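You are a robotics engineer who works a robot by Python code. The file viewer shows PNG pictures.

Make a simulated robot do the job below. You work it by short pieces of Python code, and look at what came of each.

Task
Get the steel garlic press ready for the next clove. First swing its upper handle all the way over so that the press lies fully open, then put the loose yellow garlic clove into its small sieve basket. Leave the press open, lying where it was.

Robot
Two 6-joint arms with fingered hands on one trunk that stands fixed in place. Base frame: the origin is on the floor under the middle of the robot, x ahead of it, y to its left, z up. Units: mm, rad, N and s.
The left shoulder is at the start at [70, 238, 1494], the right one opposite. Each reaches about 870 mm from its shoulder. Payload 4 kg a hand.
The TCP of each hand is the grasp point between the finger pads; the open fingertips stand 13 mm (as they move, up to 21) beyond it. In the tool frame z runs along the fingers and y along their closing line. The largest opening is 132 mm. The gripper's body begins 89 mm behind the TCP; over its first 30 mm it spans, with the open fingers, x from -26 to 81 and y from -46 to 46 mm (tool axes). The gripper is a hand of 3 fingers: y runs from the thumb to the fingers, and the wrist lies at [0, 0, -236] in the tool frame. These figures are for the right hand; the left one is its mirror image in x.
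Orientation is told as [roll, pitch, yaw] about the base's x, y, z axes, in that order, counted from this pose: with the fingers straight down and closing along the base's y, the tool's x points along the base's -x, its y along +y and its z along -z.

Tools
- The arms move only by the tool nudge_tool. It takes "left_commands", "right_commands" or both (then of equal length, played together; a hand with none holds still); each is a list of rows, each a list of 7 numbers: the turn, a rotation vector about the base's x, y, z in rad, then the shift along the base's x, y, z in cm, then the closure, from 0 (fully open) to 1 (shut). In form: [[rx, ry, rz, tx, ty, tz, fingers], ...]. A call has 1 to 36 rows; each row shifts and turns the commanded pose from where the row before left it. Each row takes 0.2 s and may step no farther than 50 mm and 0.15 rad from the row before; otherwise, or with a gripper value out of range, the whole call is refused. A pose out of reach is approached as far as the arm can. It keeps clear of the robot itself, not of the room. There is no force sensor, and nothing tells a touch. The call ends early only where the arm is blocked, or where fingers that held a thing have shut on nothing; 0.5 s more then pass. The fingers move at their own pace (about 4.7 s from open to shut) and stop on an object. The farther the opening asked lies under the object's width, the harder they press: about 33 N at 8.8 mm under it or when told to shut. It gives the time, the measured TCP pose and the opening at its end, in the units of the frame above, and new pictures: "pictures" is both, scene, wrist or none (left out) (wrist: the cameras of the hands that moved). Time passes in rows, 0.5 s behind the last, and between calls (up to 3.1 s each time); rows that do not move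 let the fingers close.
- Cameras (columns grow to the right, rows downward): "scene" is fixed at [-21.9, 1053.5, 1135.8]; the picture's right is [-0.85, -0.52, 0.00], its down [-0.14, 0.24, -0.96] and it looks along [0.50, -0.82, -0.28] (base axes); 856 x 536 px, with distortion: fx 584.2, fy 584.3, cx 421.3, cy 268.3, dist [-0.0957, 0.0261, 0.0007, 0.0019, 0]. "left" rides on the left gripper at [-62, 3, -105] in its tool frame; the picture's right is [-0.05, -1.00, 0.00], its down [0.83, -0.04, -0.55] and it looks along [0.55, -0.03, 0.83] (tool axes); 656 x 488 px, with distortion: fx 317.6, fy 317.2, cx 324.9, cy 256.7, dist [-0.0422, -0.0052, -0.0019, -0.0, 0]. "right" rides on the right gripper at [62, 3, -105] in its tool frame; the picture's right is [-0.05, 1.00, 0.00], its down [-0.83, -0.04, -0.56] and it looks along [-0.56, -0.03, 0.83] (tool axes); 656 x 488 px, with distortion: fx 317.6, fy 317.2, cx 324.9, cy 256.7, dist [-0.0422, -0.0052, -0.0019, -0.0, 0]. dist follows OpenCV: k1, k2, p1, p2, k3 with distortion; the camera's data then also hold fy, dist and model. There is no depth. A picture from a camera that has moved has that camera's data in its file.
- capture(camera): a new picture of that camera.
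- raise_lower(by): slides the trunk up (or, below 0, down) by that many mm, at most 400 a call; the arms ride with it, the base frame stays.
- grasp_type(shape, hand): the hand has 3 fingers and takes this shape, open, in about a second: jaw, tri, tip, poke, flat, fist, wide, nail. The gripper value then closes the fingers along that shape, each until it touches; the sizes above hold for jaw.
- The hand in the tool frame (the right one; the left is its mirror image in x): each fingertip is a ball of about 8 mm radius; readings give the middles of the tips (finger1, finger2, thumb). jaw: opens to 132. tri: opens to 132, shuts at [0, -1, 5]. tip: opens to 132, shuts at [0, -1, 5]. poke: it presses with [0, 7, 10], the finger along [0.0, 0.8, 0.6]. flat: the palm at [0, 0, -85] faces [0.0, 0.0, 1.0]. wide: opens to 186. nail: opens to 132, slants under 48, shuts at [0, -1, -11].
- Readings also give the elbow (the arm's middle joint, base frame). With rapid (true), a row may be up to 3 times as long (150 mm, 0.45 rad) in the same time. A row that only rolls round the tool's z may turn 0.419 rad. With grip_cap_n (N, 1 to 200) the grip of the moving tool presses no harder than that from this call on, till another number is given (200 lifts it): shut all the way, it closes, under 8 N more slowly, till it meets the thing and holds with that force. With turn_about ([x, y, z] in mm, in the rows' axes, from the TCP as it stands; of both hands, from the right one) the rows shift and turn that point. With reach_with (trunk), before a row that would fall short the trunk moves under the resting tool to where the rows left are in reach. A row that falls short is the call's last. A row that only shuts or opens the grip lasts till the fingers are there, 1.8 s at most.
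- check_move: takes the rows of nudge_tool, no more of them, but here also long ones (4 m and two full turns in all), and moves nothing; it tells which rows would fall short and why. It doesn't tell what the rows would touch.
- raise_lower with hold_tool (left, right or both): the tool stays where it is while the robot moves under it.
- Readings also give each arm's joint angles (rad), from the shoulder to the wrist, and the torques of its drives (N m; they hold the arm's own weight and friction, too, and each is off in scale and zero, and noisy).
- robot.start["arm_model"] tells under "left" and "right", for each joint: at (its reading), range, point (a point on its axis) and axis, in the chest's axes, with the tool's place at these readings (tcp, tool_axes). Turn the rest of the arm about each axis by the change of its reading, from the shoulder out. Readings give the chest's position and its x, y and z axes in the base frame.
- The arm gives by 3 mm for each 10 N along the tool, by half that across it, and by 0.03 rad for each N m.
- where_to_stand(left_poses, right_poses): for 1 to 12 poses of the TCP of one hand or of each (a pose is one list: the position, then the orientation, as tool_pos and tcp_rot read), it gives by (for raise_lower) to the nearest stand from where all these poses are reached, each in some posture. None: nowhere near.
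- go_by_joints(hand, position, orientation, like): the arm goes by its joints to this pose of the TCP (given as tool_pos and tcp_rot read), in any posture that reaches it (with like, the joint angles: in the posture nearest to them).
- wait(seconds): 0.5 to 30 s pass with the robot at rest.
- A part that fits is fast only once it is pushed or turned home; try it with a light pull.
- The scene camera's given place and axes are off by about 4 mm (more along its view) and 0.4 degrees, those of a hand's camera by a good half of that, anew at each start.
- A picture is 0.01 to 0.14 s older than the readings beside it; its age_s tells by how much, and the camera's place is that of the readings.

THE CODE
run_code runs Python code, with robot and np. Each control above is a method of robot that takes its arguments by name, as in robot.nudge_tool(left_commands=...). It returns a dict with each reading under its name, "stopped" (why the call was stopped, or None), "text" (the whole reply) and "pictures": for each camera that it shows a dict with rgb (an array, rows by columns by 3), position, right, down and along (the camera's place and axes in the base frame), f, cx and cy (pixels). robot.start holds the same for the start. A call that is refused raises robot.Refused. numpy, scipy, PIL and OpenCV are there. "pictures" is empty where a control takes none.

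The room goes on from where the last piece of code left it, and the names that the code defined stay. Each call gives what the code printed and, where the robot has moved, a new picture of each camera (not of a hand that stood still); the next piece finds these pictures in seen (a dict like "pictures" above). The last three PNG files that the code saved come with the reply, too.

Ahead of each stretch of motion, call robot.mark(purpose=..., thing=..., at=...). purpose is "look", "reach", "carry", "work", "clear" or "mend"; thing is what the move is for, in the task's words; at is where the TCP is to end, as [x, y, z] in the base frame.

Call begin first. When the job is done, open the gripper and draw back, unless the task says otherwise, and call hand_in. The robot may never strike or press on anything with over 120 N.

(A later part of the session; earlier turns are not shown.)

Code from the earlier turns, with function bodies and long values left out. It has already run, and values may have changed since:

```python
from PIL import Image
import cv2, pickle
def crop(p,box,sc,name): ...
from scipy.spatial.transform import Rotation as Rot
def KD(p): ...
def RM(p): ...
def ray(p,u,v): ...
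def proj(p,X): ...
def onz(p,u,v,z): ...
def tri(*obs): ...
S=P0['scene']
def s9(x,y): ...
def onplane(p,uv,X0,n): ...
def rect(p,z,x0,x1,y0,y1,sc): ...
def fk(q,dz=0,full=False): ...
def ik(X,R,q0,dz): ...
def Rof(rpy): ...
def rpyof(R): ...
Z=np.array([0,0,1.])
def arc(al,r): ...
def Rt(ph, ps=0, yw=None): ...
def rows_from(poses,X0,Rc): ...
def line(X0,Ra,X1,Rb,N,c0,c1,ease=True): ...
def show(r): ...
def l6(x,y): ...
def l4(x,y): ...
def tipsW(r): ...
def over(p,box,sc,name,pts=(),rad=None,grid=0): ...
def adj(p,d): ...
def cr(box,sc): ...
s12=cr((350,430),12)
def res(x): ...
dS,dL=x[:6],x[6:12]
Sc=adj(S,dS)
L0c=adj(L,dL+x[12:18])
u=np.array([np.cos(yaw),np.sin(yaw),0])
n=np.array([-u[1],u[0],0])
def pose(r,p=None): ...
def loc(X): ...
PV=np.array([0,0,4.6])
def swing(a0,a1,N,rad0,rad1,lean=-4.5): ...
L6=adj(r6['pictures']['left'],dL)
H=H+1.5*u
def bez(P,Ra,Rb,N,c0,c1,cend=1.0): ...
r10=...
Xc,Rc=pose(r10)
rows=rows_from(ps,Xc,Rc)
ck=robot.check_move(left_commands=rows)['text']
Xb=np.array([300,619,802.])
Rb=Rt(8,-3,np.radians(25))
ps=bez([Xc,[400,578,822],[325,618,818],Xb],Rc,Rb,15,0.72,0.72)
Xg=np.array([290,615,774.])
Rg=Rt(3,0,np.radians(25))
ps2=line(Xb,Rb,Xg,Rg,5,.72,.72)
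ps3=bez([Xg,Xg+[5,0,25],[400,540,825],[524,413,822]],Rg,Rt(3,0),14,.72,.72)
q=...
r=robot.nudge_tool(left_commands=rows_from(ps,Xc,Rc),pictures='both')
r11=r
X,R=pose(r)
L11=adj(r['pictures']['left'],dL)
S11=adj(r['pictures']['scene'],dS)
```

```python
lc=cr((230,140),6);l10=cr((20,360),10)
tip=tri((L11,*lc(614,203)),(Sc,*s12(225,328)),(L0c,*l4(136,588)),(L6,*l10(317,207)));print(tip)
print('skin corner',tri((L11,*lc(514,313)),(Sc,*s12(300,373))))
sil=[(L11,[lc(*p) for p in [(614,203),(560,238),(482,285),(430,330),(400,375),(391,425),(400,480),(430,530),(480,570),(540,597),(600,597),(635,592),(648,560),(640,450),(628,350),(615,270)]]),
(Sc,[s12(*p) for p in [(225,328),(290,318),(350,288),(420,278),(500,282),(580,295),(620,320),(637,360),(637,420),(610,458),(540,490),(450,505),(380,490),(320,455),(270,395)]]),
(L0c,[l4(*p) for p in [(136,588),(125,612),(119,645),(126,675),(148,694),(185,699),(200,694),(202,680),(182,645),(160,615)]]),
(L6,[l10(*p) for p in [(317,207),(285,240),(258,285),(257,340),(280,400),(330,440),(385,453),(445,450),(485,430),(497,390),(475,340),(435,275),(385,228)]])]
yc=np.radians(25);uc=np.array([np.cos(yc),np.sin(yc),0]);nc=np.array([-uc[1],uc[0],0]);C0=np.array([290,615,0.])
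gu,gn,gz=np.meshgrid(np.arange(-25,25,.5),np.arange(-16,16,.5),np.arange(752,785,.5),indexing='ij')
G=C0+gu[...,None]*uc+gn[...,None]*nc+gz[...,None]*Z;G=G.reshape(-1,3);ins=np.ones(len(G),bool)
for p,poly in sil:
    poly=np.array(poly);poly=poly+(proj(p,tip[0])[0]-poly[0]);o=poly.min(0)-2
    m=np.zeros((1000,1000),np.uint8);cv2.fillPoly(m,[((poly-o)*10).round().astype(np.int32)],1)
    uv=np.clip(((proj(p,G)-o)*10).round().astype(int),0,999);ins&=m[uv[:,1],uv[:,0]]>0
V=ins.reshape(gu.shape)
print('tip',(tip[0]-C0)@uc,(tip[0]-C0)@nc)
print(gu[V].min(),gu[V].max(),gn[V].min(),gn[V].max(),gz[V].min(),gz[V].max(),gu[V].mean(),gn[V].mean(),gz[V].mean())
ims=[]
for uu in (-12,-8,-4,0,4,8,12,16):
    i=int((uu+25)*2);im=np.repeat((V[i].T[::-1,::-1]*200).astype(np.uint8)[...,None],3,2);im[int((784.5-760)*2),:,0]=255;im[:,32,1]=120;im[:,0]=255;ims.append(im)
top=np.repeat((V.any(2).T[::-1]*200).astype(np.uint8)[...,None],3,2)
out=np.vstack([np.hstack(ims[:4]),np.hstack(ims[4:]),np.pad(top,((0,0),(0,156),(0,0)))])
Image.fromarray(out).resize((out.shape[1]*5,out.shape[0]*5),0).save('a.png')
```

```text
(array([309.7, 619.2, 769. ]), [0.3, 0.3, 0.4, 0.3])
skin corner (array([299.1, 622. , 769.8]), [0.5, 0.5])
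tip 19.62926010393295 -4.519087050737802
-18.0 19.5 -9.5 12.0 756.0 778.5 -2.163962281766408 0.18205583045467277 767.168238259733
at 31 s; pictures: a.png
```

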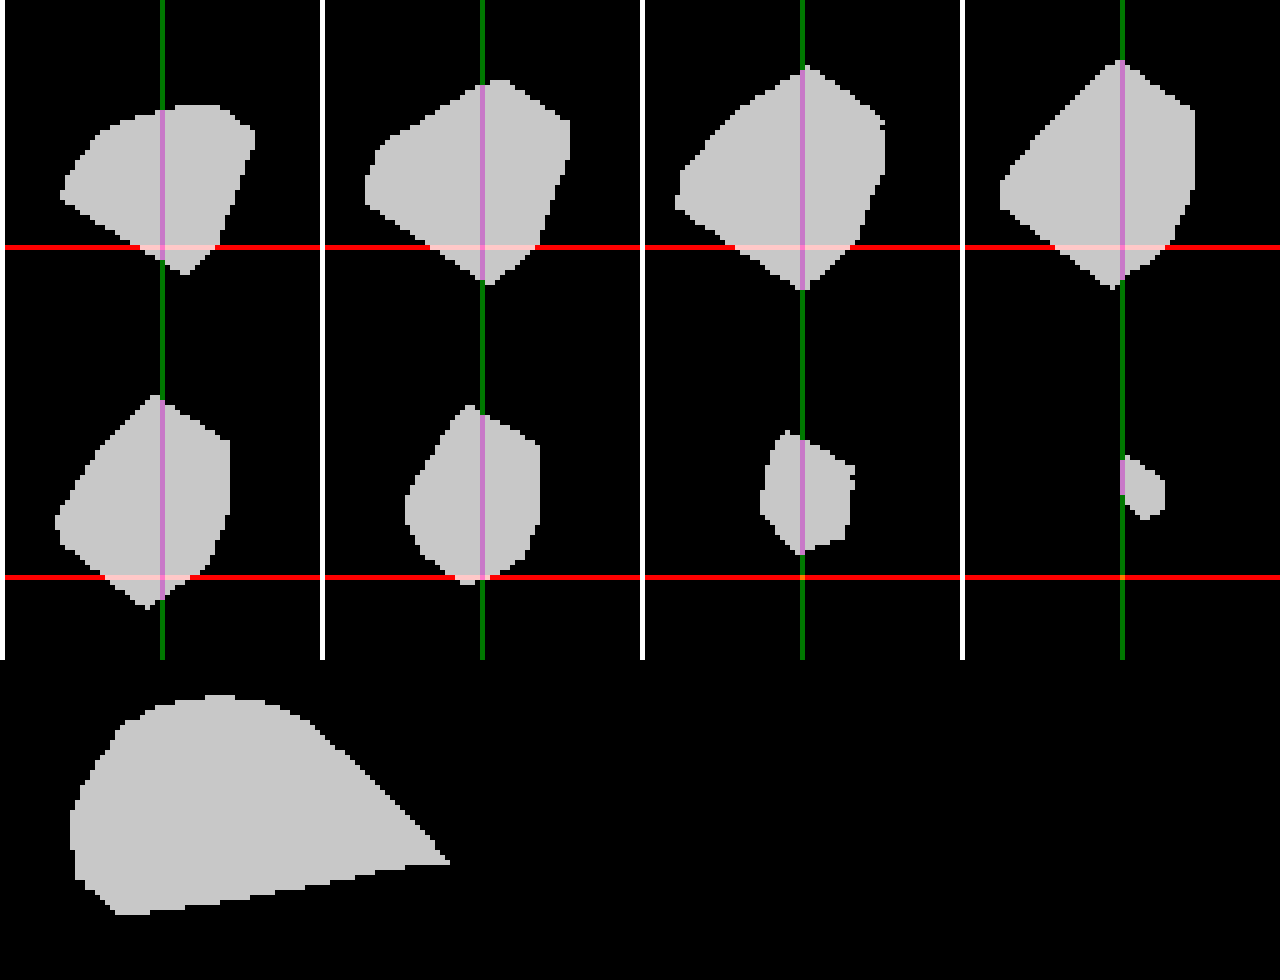

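```python
Xc,Rc=pose(r11)
Rg=Rt(2,0,np.radians(26.5));Xg=C0-1.5*uc+0.4*nc+769.4*Z-Rg@PV;print(Xg)
rows=rows_from(bez([Xc,Xg+14*Z,Xg],Rc,Rg,7,.72,.72),Xc,Rc)
ck=robot.check_move(left_commands=rows)['text'];print(ck)
if ck.startswith('every row'):
    r=robot.nudge_tool(left_commands=rows,pictures='both');show(r);r12=r
    X,R=pose(r);print(X,rpyof(R),tipsW(r))
    L12=adj(r['pictures']['left'],dL);S12=adj(r['pictures']['scene'],dS)
    over(L12,(230,140,430,300),6,'a.png',[tip[0],X+R@PV])
    over(S12,(335,410,435,500),10,'b.png',tipsW(r),8)
```

```text
[288.615 614.8   773.997]
every row is in reach
left fingertips at the last pose, as now bent (base frame): [[287.0, 644.0, 769.0], [265.0, 633.0, 769.0], [300.0, 591.0, 770.0]]
stopped None
time_s 33.0
left_tool_pos [286.8, 616.0, 773.3]
left_tcp_rot [0.005, 0.045, 0.461]
left_grip_width 37.0
left_fingertips [[-12.7, 26.4, 5.5], [11.9, 26.3, 5.5], [0.3, -27.2, 3.6]]
left_joint angles [-0.674, 1.403, 0.0, 1.457, -1.635, 0.923, -1.262]
left_joint torques [2.17, 11.68, -0.07, -0.01, -0.09, -0.21, 0.18]
chest position [1.9, 1.4, 1273.7]
[287.443 615.607 774.085] [0.005 0.045 0.461] [[286.19  645.205 767.366]
 [264.225 634.183 768.472]
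 [298.473 591.448 769.581]]
at 33 s; pictures: scene, left, a.png, b.png
```

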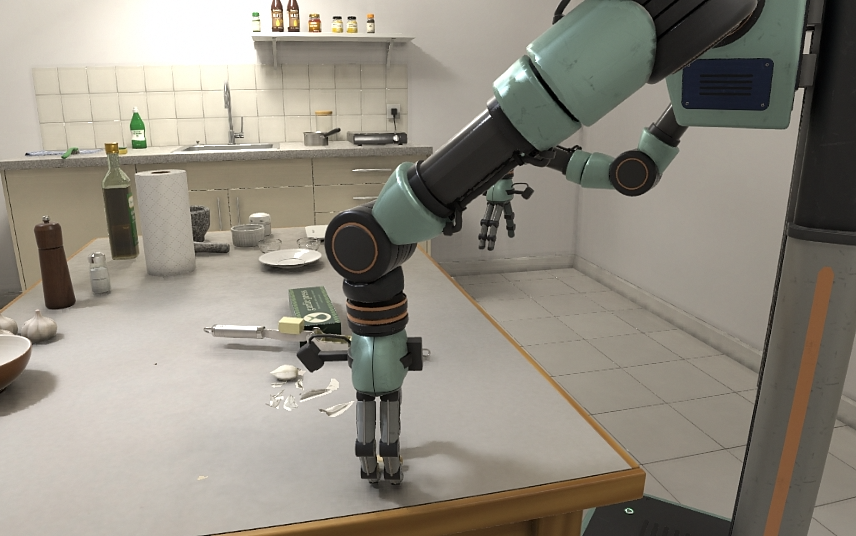

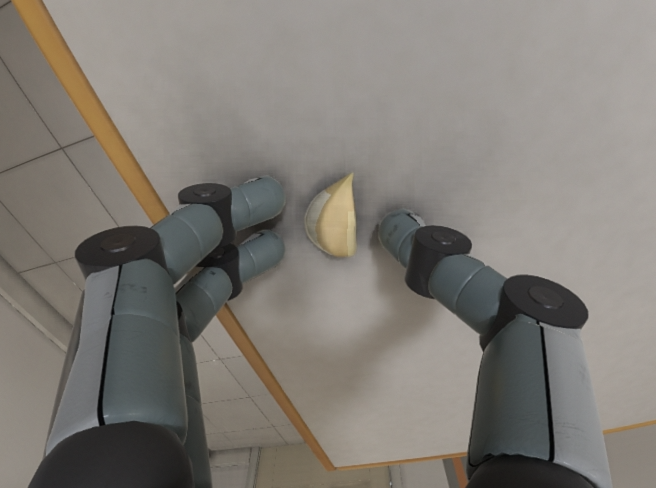

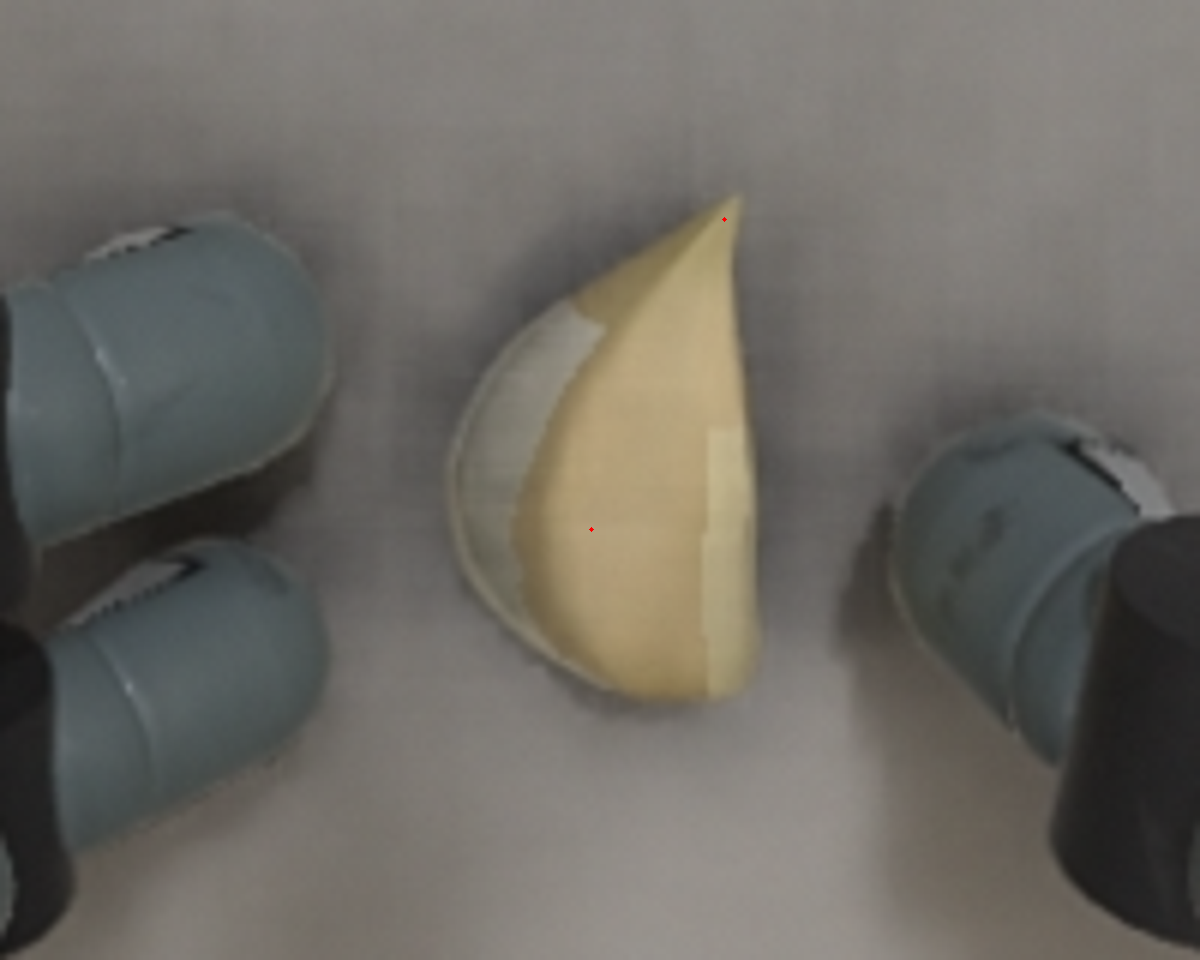

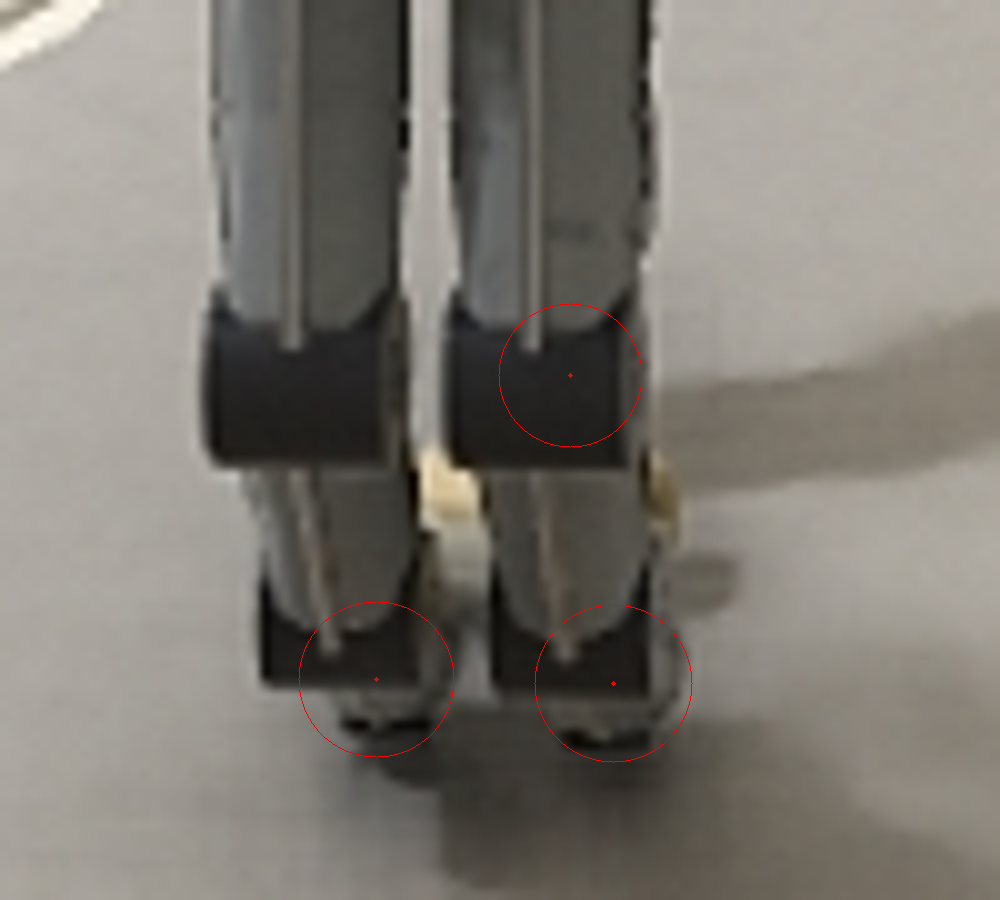

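```python
r=robot.nudge_tool(left_commands=[[0,0,0,0,0,0,1.0]],grip_cap_n=4,pictures='both');show(r);r13=r
X,R=pose(r)
L13=adj(r['pictures']['left'],dL)
over(L13,(230,140,430,300),6,'a.png',[tip[0],X+R@PV])
```

```text
stopped None
time_s 34.8
left_tool_pos [287.1, 616.3, 773.2]
left_tcp_rot [0.003, 0.041, 0.461]
left_grip_width 12.4
left_fingertips [[-12.5, 15.3, 4.9], [12.0, 13.0, 5.0], [-0.4, -12.3, 3.6]]
left_joint angles [-0.674, 1.403, 0.0, 1.456, -1.634, 0.922, -1.265]
left_joint torques [2.0, 10.59, 0.0, -0.67, -0.38, 0.16, 0.25]
chest position [2.5, 0.5, 1274.7]
at 35 s; pictures: scene, left, a.png
```

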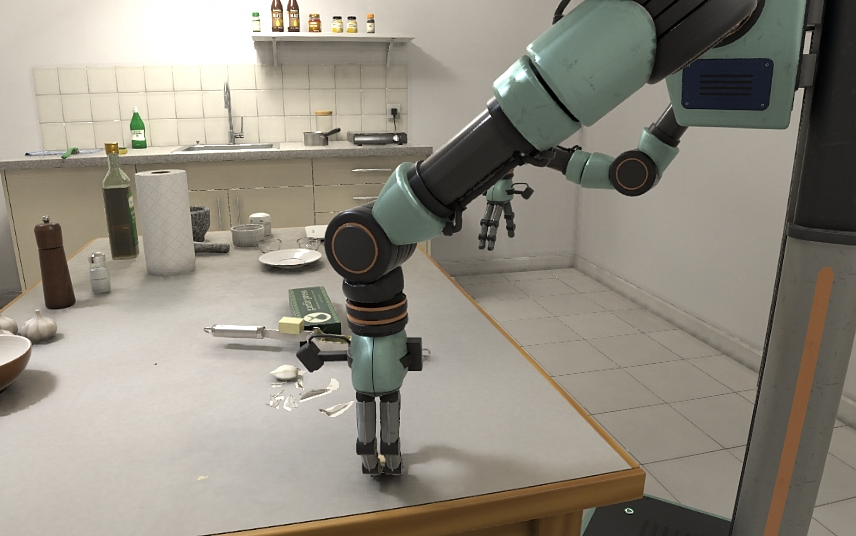

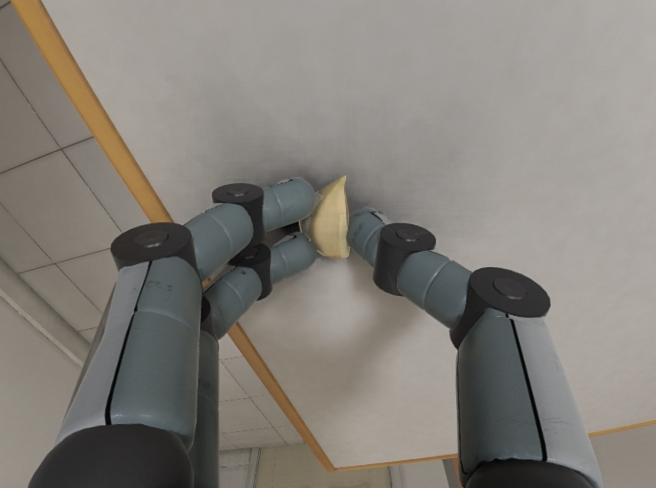

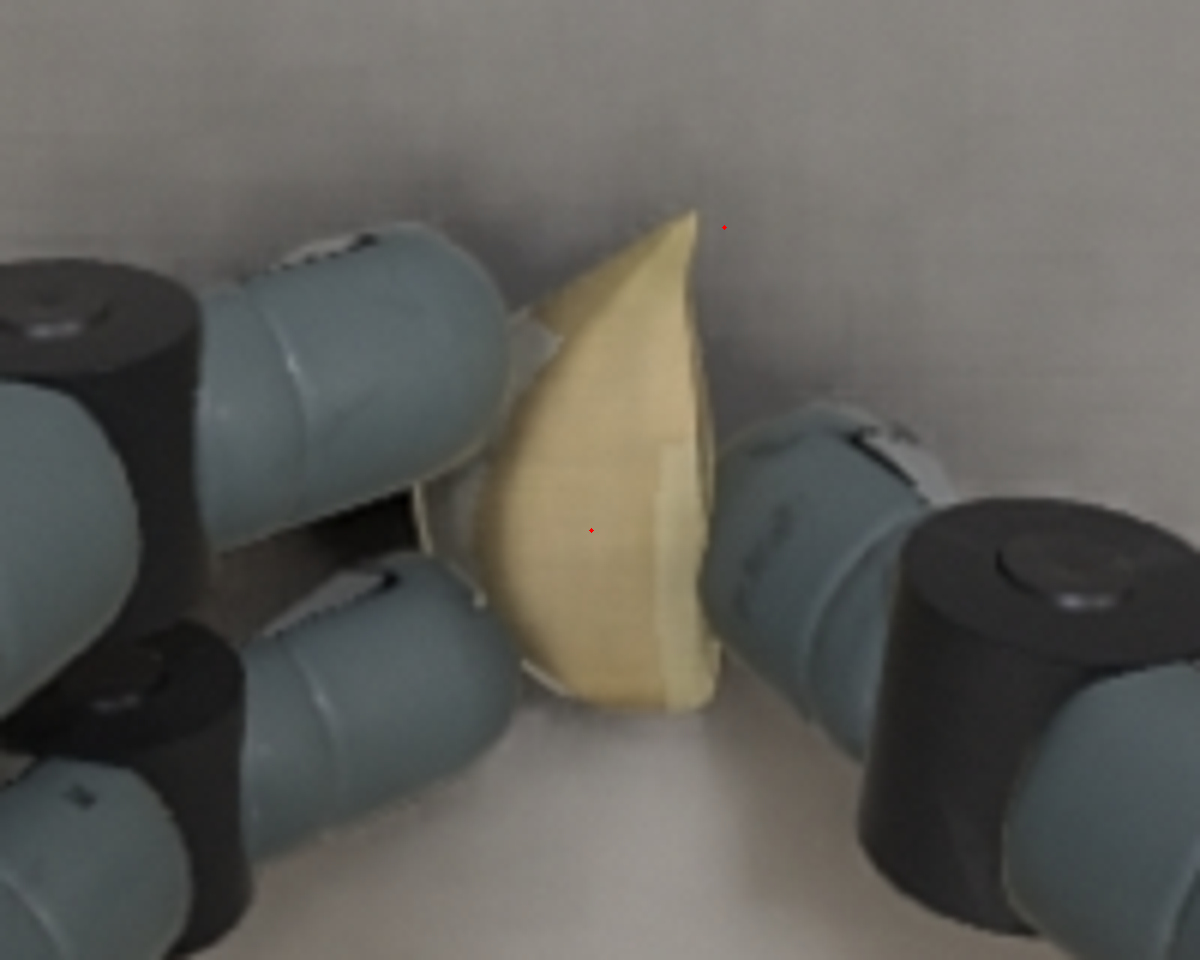

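```python
Xc,Rc=pose(r13)
Rb=Rt(1,0);Xb=H-45.5*u-1.0*n;Xb[2]=816
ps=bez([Xc,Xc+[0,0,35],Xc+[25,-10,45],[430,510,828],Xb+[-15,15,12],Xb],Rc,Rb,18,1,1)
ps=[(X,Rot.from_rotvec(n*np.radians(3.5)*np.sin(np.pi*min(1,(i+1)/10))**2).as_matrix()@R,c) for i,(X,R,c) in enumerate(ps)]
q=r13['left_joint angles']
for X,R,c in ps:
    q,e=ik(X,R,q,-220);print(X.round(0),q.round(2),round(e,1))
rows=rows_from(ps,Xc,Rc)
ck=robot.check_move(left_commands=rows)['text'];print(ck)
if ck.startswith('every row'):
    robot.mark(purpose='carry',thing='loose yellow garlic clove',at=[float(Xb[0]),float(Xb[1]),801.0])
    r=robot.nudge_tool(left_commands=rows,pictures='both');show(r);r14=r
    X,R=pose(r);print(X,loc(X),rpyof(R))
    L14=adj(r['pictures']['left'],dL);S14=adj(r['pictures']['scene'],dS)
    over(L14,(230,110,430,290),6,'a.png',[X+R@PV])
    over(S14,(285,295,375,365),13,'b.png',tipsW(r),8)
```

```text
[288. 616. 776.] [-0.62  1.36  0.    1.44 -1.67  0.98 -1.28] 0.0
[289. 615. 784.] [-0.64  1.4   0.    1.45 -1.63  0.98 -1.28] 0.0
[294. 612. 794.] [-0.62  1.42  0.    1.46 -1.61  1.01 -1.27] 0.0
[306. 604. 803.] [-0.52  1.37  0.    1.46 -1.68  1.12 -1.25] 0.0
[321. 593. 809.] [-0.4   1.29  0.    1.48 -1.79  1.24 -1.23] 0.0
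[340. 578. 814.] [-0.29  1.2   0.    1.5  -1.88  1.34 -1.21] 0.0
[360. 562. 817.] [-0.19  1.12  0.    1.52 -1.98  1.42 -1.18] 0.0
[381. 544. 820.] [-0.1   1.04  0.    1.54 -2.08  1.5  -1.16] 0.0
[403. 525. 822.] [-0.02  0.94  0.    1.54 -2.19  1.57 -1.16] 0.0
[424. 505. 823.] [ 0.07  0.84  0.    1.53 -2.29  1.64 -1.17] 0.0
[445. 486. 824.] [ 0.15  0.75  0.    1.51 -2.39  1.71 -1.19] 0.0
[464. 468. 824.] [ 0.22  0.66  0.    1.48 -2.48  1.75 -1.2 ] 0.0
[481. 451. 824.] [ 0.28  0.59  0.    1.45 -2.56  1.77 -1.22] 0.0
[495. 437. 823.] [ 0.33  0.53  0.    1.42 -2.62  1.79 -1.23] 0.0
[506. 425. 821.] [ 0.36  0.48  0.    1.39 -2.68  1.79 -1.24] 0.0
[515. 416. 819.] [ 0.39  0.45  0.    1.36 -2.71  1.79 -1.25] 0.0
[520. 411. 817.] [ 0.4   0.43  0.    1.34 -2.73  1.78 -1.26] 0.0
[521. 409. 816.] [ 0.41  0.42  0.    1.34 -2.74  1.78 -1.26] 0.0
every row is in reach
left fingertips at the last pose, as now bent (base frame): [[527.0, 427.0, 811.0], [505.0, 416.0, 811.0], [527.0, 397.0, 812.0]]
stopped None
time_s 38.7
left_tool_pos [522.4, 407.7, 817.0]
left_tcp_rot [-0.004, 0.014, 0.413]
left_grip_width 9.4
left_fingertips [[-11.9, 13.1, 5.4], [11.8, 12.1, 5.4], [0.4, -11.8, 4.0]]
left_joint angles [0.393, 0.431, 0.0, 1.368, -2.728, 1.789, -1.241]
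left_joint torques [10.13, 6.36, -0.27, 5.89, -0.24, 0.02, 0.2]
chest position [1.9, -0.3, 1273.4]
[522.098 407.852 817.377] [-45.4  -2.5 817.4] [-0.005  0.014  0.413]
at 39 s; pictures: scene, left, a.png, b.png
```

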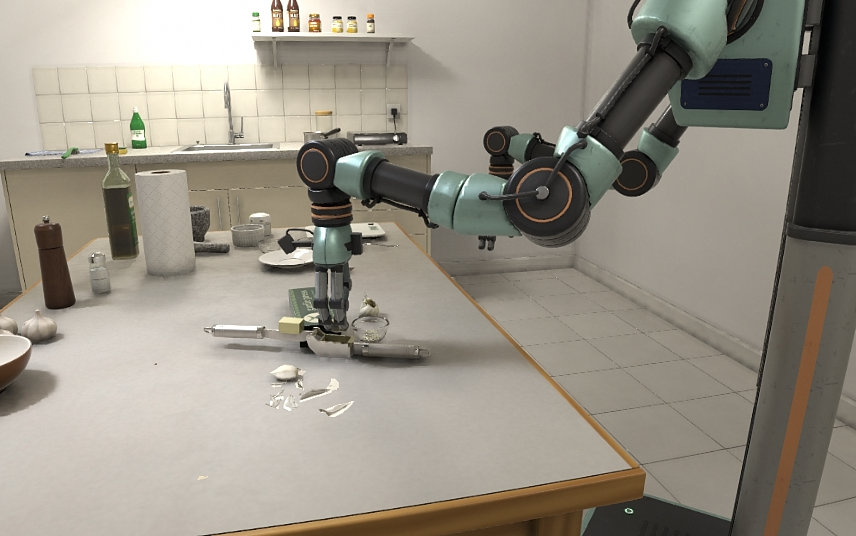

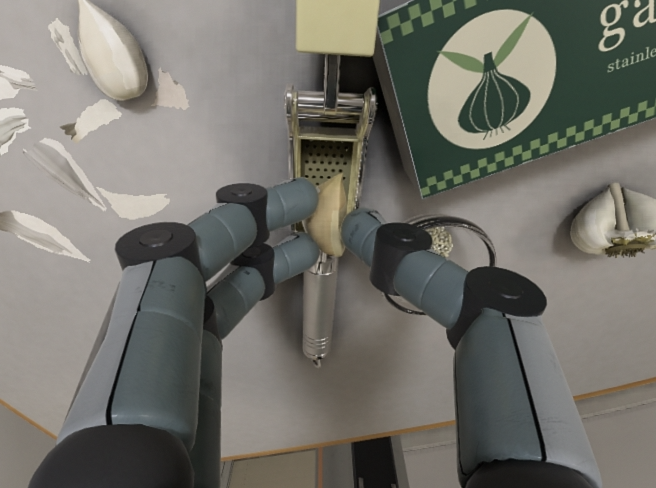

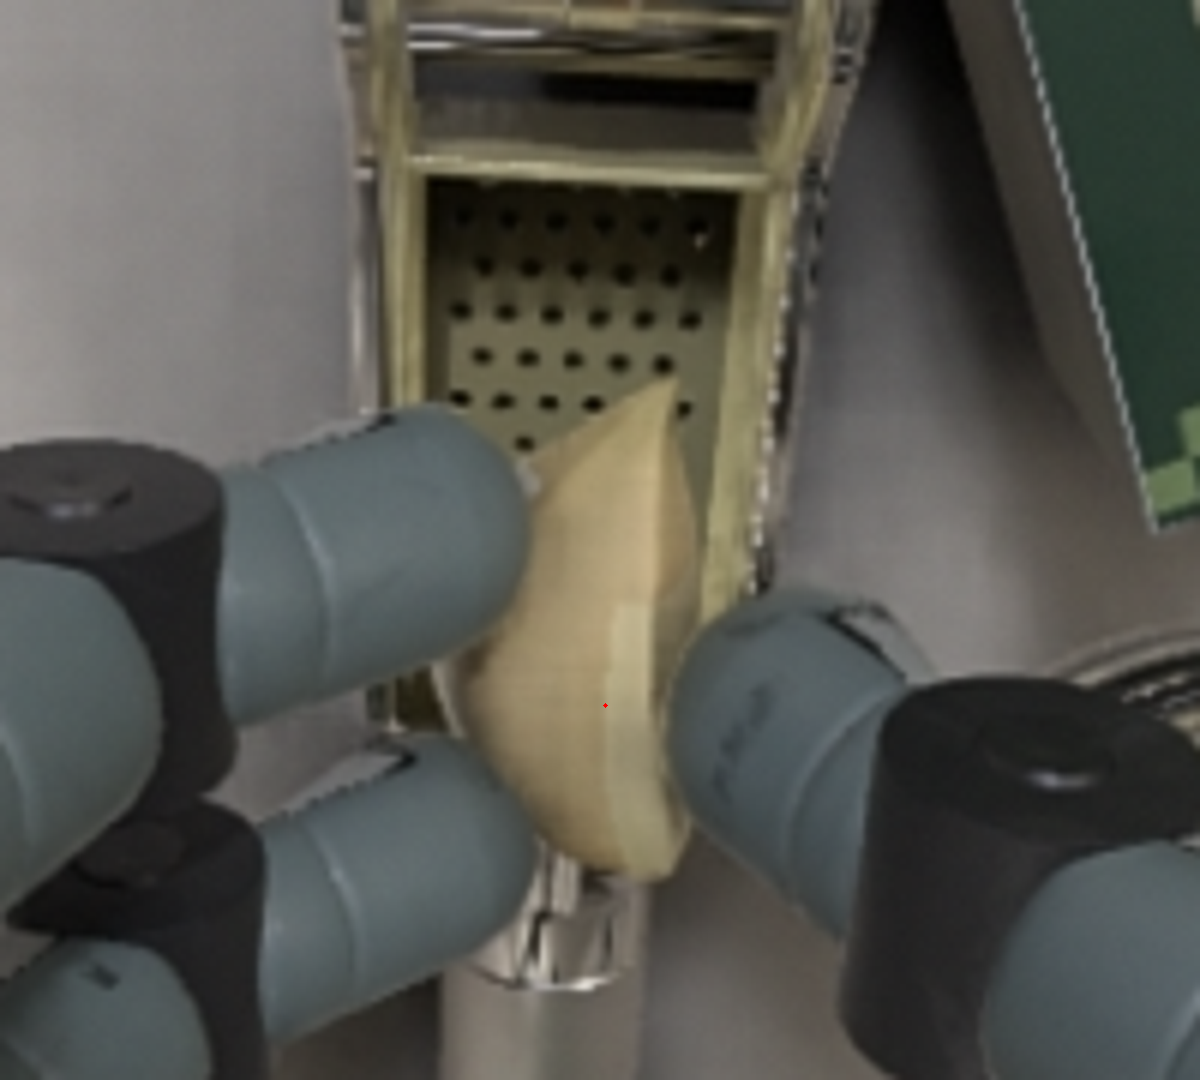

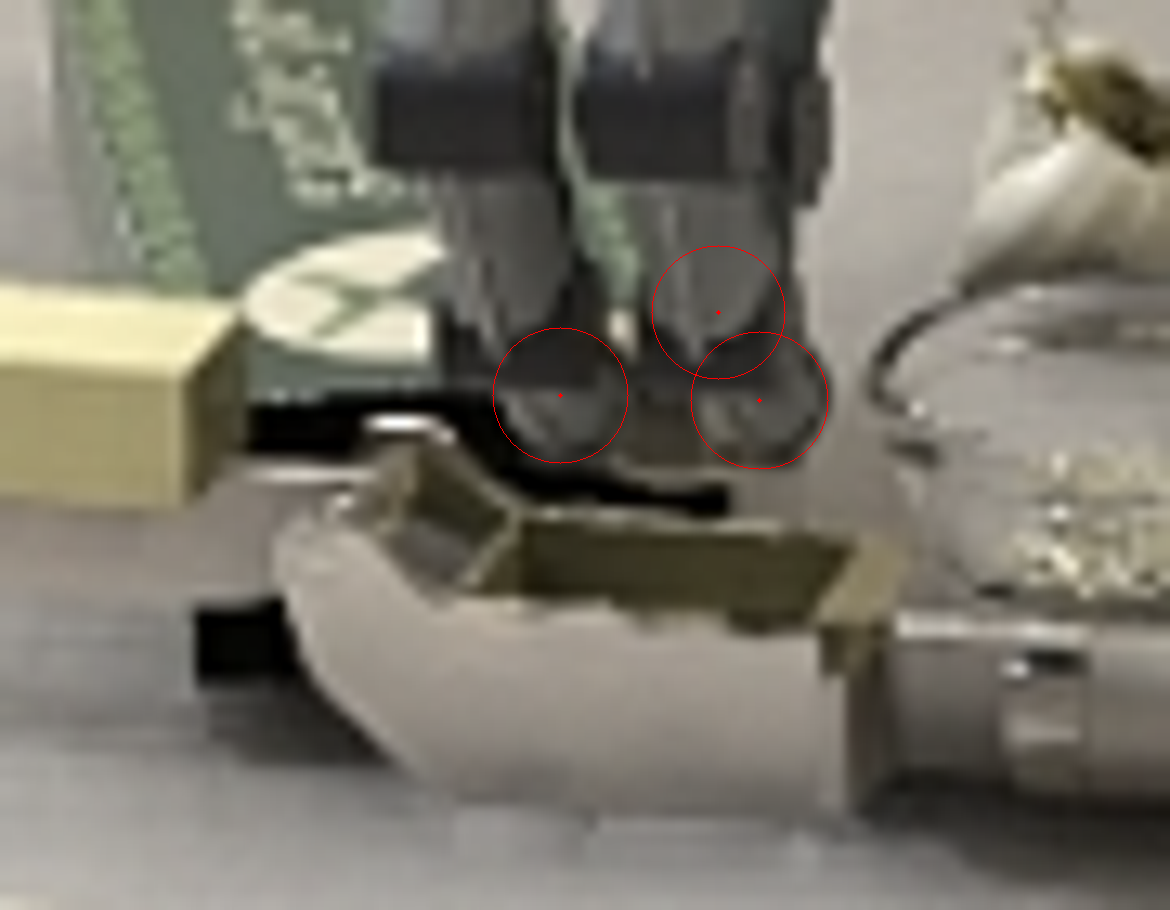

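```python
ld=cr((230,110),6);s13=cr((285,295),13)
print('FR',tri((L14,*ld(770,192)),(S14,*s13(522,515))),loc(tri((L14,*ld(770,192)),(S14,*s13(522,515)))[0]))
print('FL',loc(tri((L14,*ld(410,174)),(S14,*s13(468,597)))[0]))
for nm,xy,z in [('FL',(410,174),786.5),('FR',(770,192),786.5),('L mid',(405,400),786.5),('R mid',(738,560),786.5),('clove tip',(677,376),813),('clove butt',(640,882),815),('clove left',(435,665),807),('clove right',(703,570),809),('clove right2',(690,820),812)]:
    print(nm,loc(onz(L14,*ld(*xy),z)))
X,R=pose(r14);print([loc(t) for t in tipsW(r14)],loc(X+R@PV))
```

```text
FR (array([550. , 408.3, 785.7]), [0.6, 0.6]) [-19.6 -13.2 785.7]
FL [-20.2  11.8 785.4]
FL [-19.   12.2 786.5]
FR [-18.8 -12.8 786.5]
L mid [-35.3  12.4 786.5]
R mid [-46.8 -13.5 786.5]
clove tip [-22.9  -5.3 813. ]
clove butt [-57.9  -5.7 815. ]
clove left [-46.2   8.9 807. ]
clove right [-37.2  -8.4 809. ]
clove right2 [-54.6  -9.  812. ]
[array([-33.4,  10.4, 811.4]), array([-57.1,   9.2, 811.7]), array([-45.6, -14.6, 813.1])] [-45.5  -2.5 812.8]
at 39 s; pictures: none, as the robot has not moved
```

```python
Xc,Rc=pose(r14)
Xb=Xc-16.5*Z+0.4*u-0.2*n
rows=rows_from(line(Xc,Rc,Xb,Rc,5,1,1),Xc,Rc)
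r=robot.nudge_tool(left_commands=rows,pictures='both');show(r);r15=r
X,R=pose(r);print(X,loc(X),rpyof(R),[loc(t) for t in tipsW(r)])
L15=adj(r['pictures']['left'],dL);S15=adj(r['pictures']['scene'],dS)
over(L15,(230,110,430,290),6,'a.png',[X+R@PV])
over(S15,(285,295,375,365),13,'b.png',tipsW(r),8)
```

```text
stopped None
time_s 40.2
left_tool_pos [521.7, 408.6, 799.1]
left_tcp_rot [-0.006, 0.014, 0.413]
left_grip_width 9.5
left_fingertips [[-11.9, 13.1, 5.4], [11.8, 12.1, 5.4], [0.4, -11.8, 4.0]]
left_joint angles [0.386, 0.415, 0.0, 1.326, -2.744, 1.742, -1.255]
left_joint torques [9.93, 5.59, -0.12, 5.49, -0.24, 0.04, 0.22]
chest position [1.9, -0.2, 1273.4]
[521.813 408.091 799.455] [-45.6  -2.2 799.5] [-0.006  0.015  0.412] [array([-33.7,  11.5, 793.5]), array([-57.4,  10.3, 793.8]), array([-45.9, -13.5, 795.2])]
at 40 s; pictures: scene, left, a.png, b.png
```

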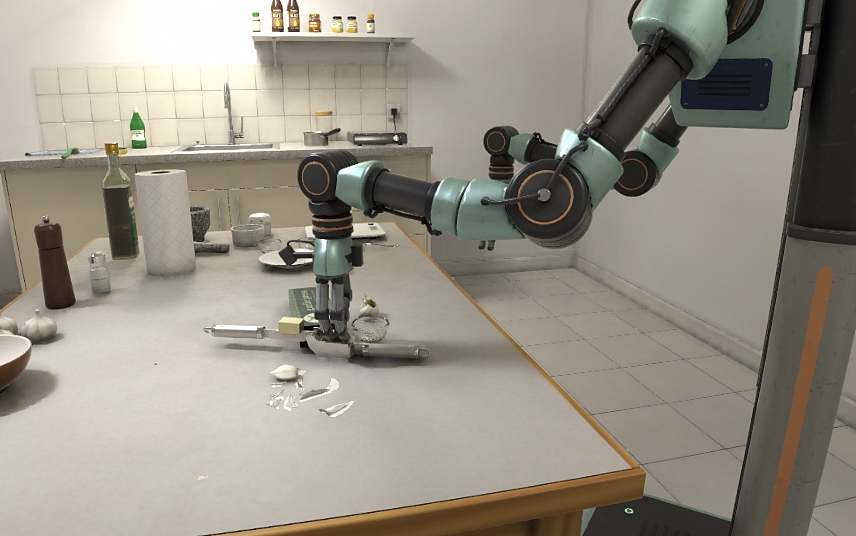

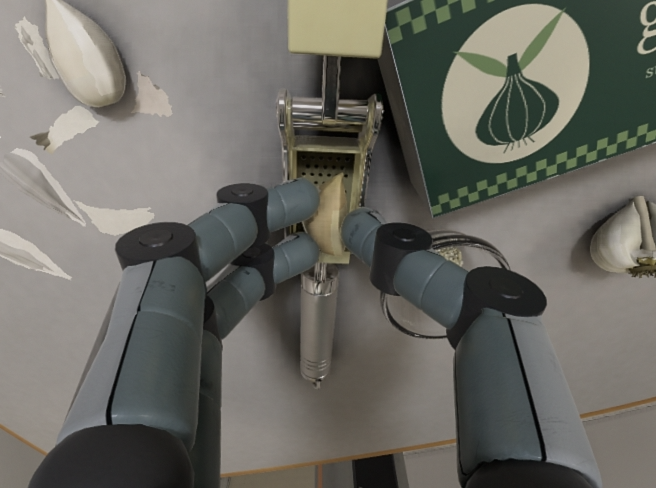

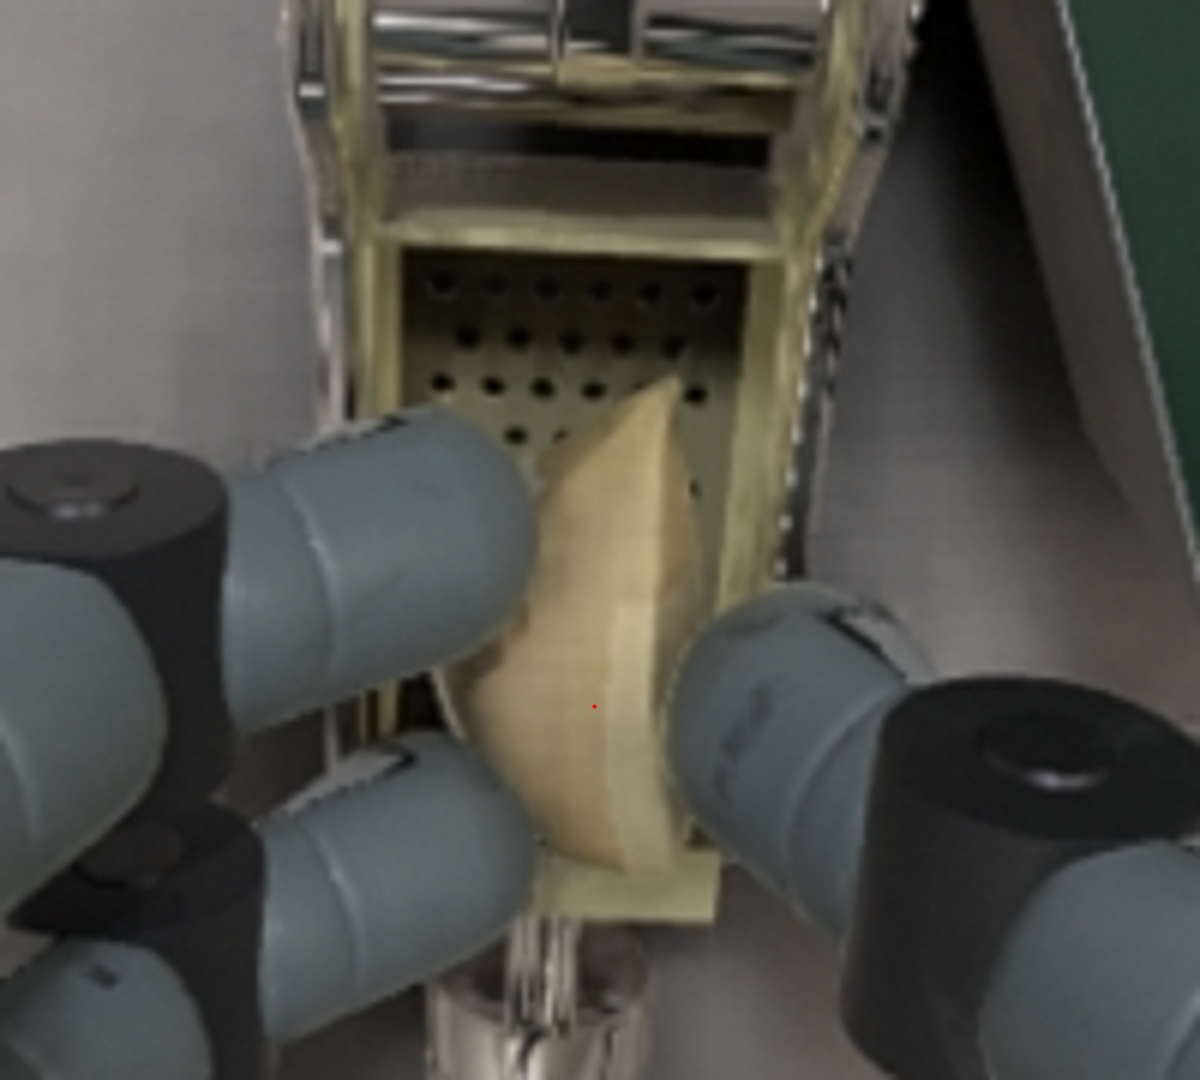

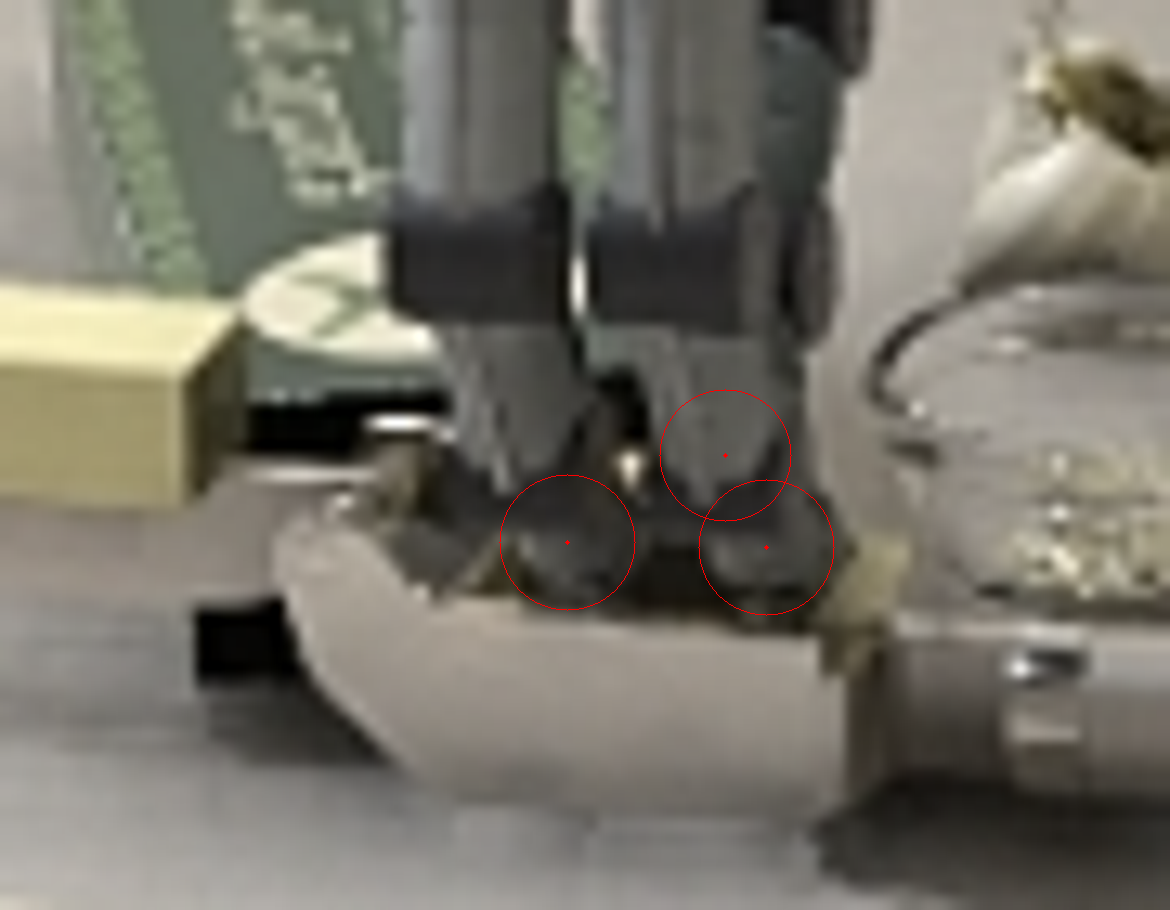

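```python
robot.mark(purpose='clear',thing='loose yellow garlic clove',at=[470.0,430.0,900.0])
r=robot.nudge_tool(left_commands=[[0,0,0,0,0,0,0.82]],pictures='both');show(r);r16=r
L16=adj(r['pictures']['left'],dL);S16=adj(r['pictures']['scene'],dS)
over(L16,(230,110,430,290),6,'a.png')
```

```text
stopped None
time_s 42.2
left_tool_pos [522.2, 408.1, 799.4]
left_tcp_rot [-0.002, 0.015, 0.411]
left_grip_width 23.1
left_fingertips [[-12.2, 17.2, 5.1], [12.2, 20.1, 5.4], [0.2, -21.1, 3.9]]
left_joint angles [0.389, 0.415, 0.0, 1.325, -2.745, 1.74, -1.257]
left_joint torques [9.26, 6.36, -0.03, 4.23, -0.67, -0.08, 0.16]
chest position [2.5, 0.1, 1275.3]
at 42 s; pictures: scene, left, a.png
```

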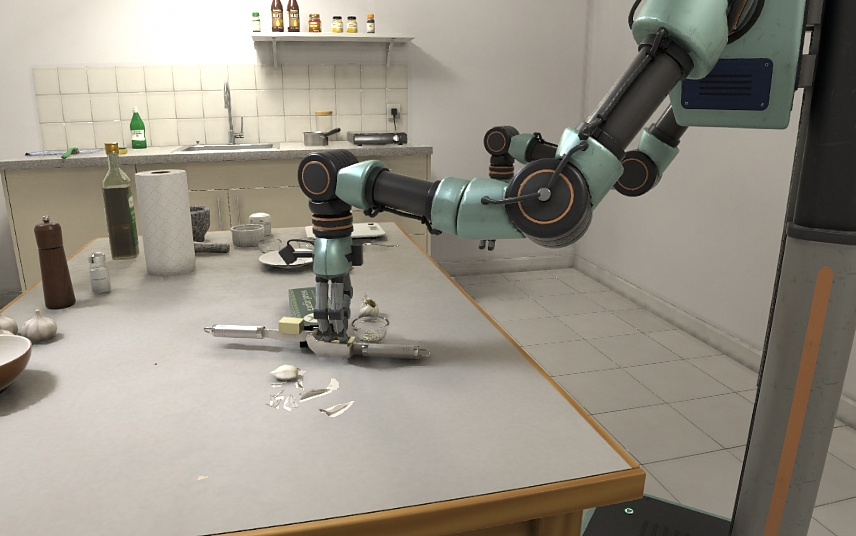

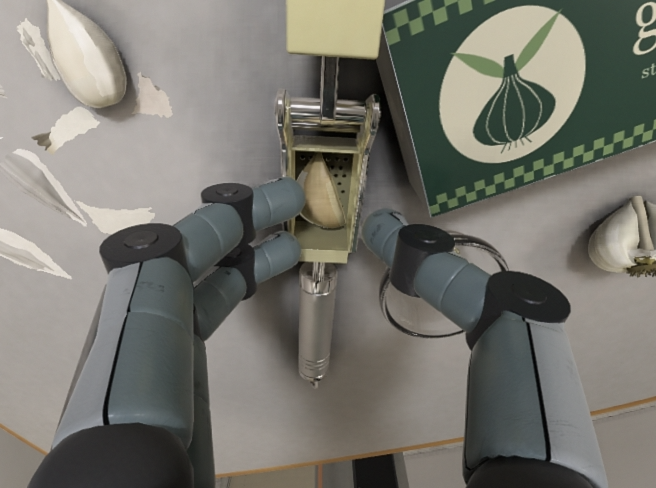

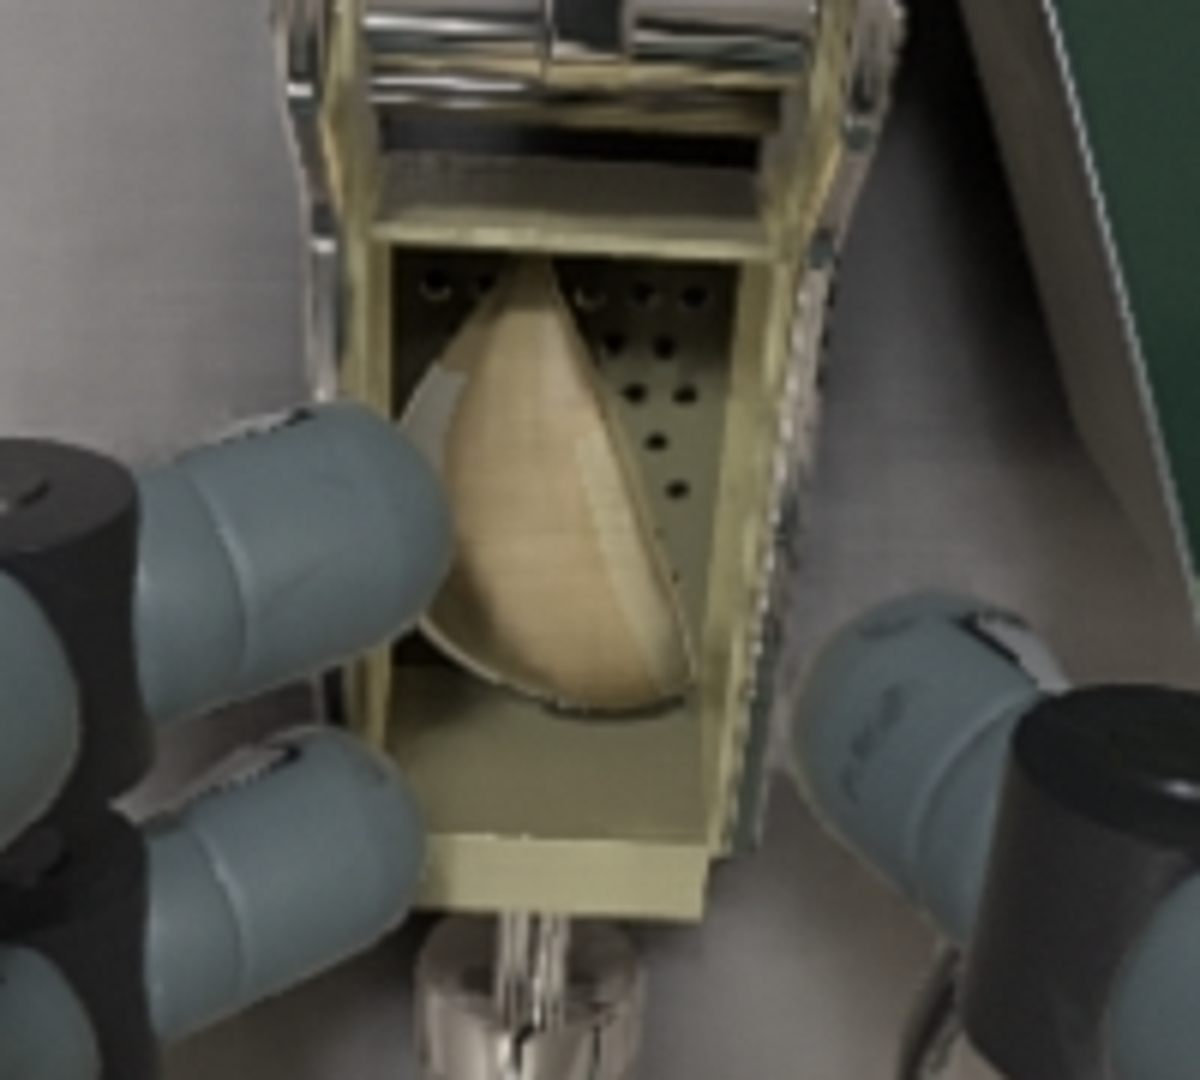

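```python
Xc,Rc=pose(r16)
Xb=np.array([495,415,950.]);Rb=Rt(-20,-3)
ps=bez([Xc,Xc+90*Z,Xb],Rc,Rb,18,0,0)
ps=[(X,R,0.82 if i<5 else max(0,0.82*(1-(i-4)/9))) for i,(X,R,c) in enumerate(ps)]
rows=rows_from(ps,Xc,Rc)
ck=robot.check_move(left_commands=rows)['text'];print(ck)
if ck.startswith('every row'):
    robot.mark(purpose='clear',thing='garlic press',at=Xb.tolist())
    r=robot.nudge_tool(left_commands=rows,pictures='both');show(r);r17=r
    S17=r['pictures']['scene']
    Image.fromarray(np.vstack([S['rgb'][270:425,180:450],S17['rgb'][270:425,180:450]])).resize((1080,1240),Image.BICUBIC).save('b.png')
    crop(r['pictures']['left'],(260,110,430,290),6,'a.png')
```

```text
every row is in reach
left fingertips at the last pose, as now bent (base frame): [[499.0, 437.0, 948.0], [478.0, 430.0, 940.0], [504.0, 397.0, 947.0]]
stopped None
time_s 46.7
left_tool_pos [493.9, 416.0, 948.7]
left_tcp_rot [-0.05, -0.344, 0.41]
left_grip_width 131.8
left_fingertips [[-12.3, 74.1, 4.9], [11.8, 73.6, 4.7], [0.1, -74.9, 4.6]]
left_joint angles [0.127, 0.833, 0.0, 2.012, -2.414, 1.689, -0.871]
left_joint torques [7.09, 8.95, 0.01, 3.31, -0.33, -0.05, 0.15]
chest position [3.6, 0.7, 1274.4]
at 47 s; pictures: scene, left, b.png, a.png
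```

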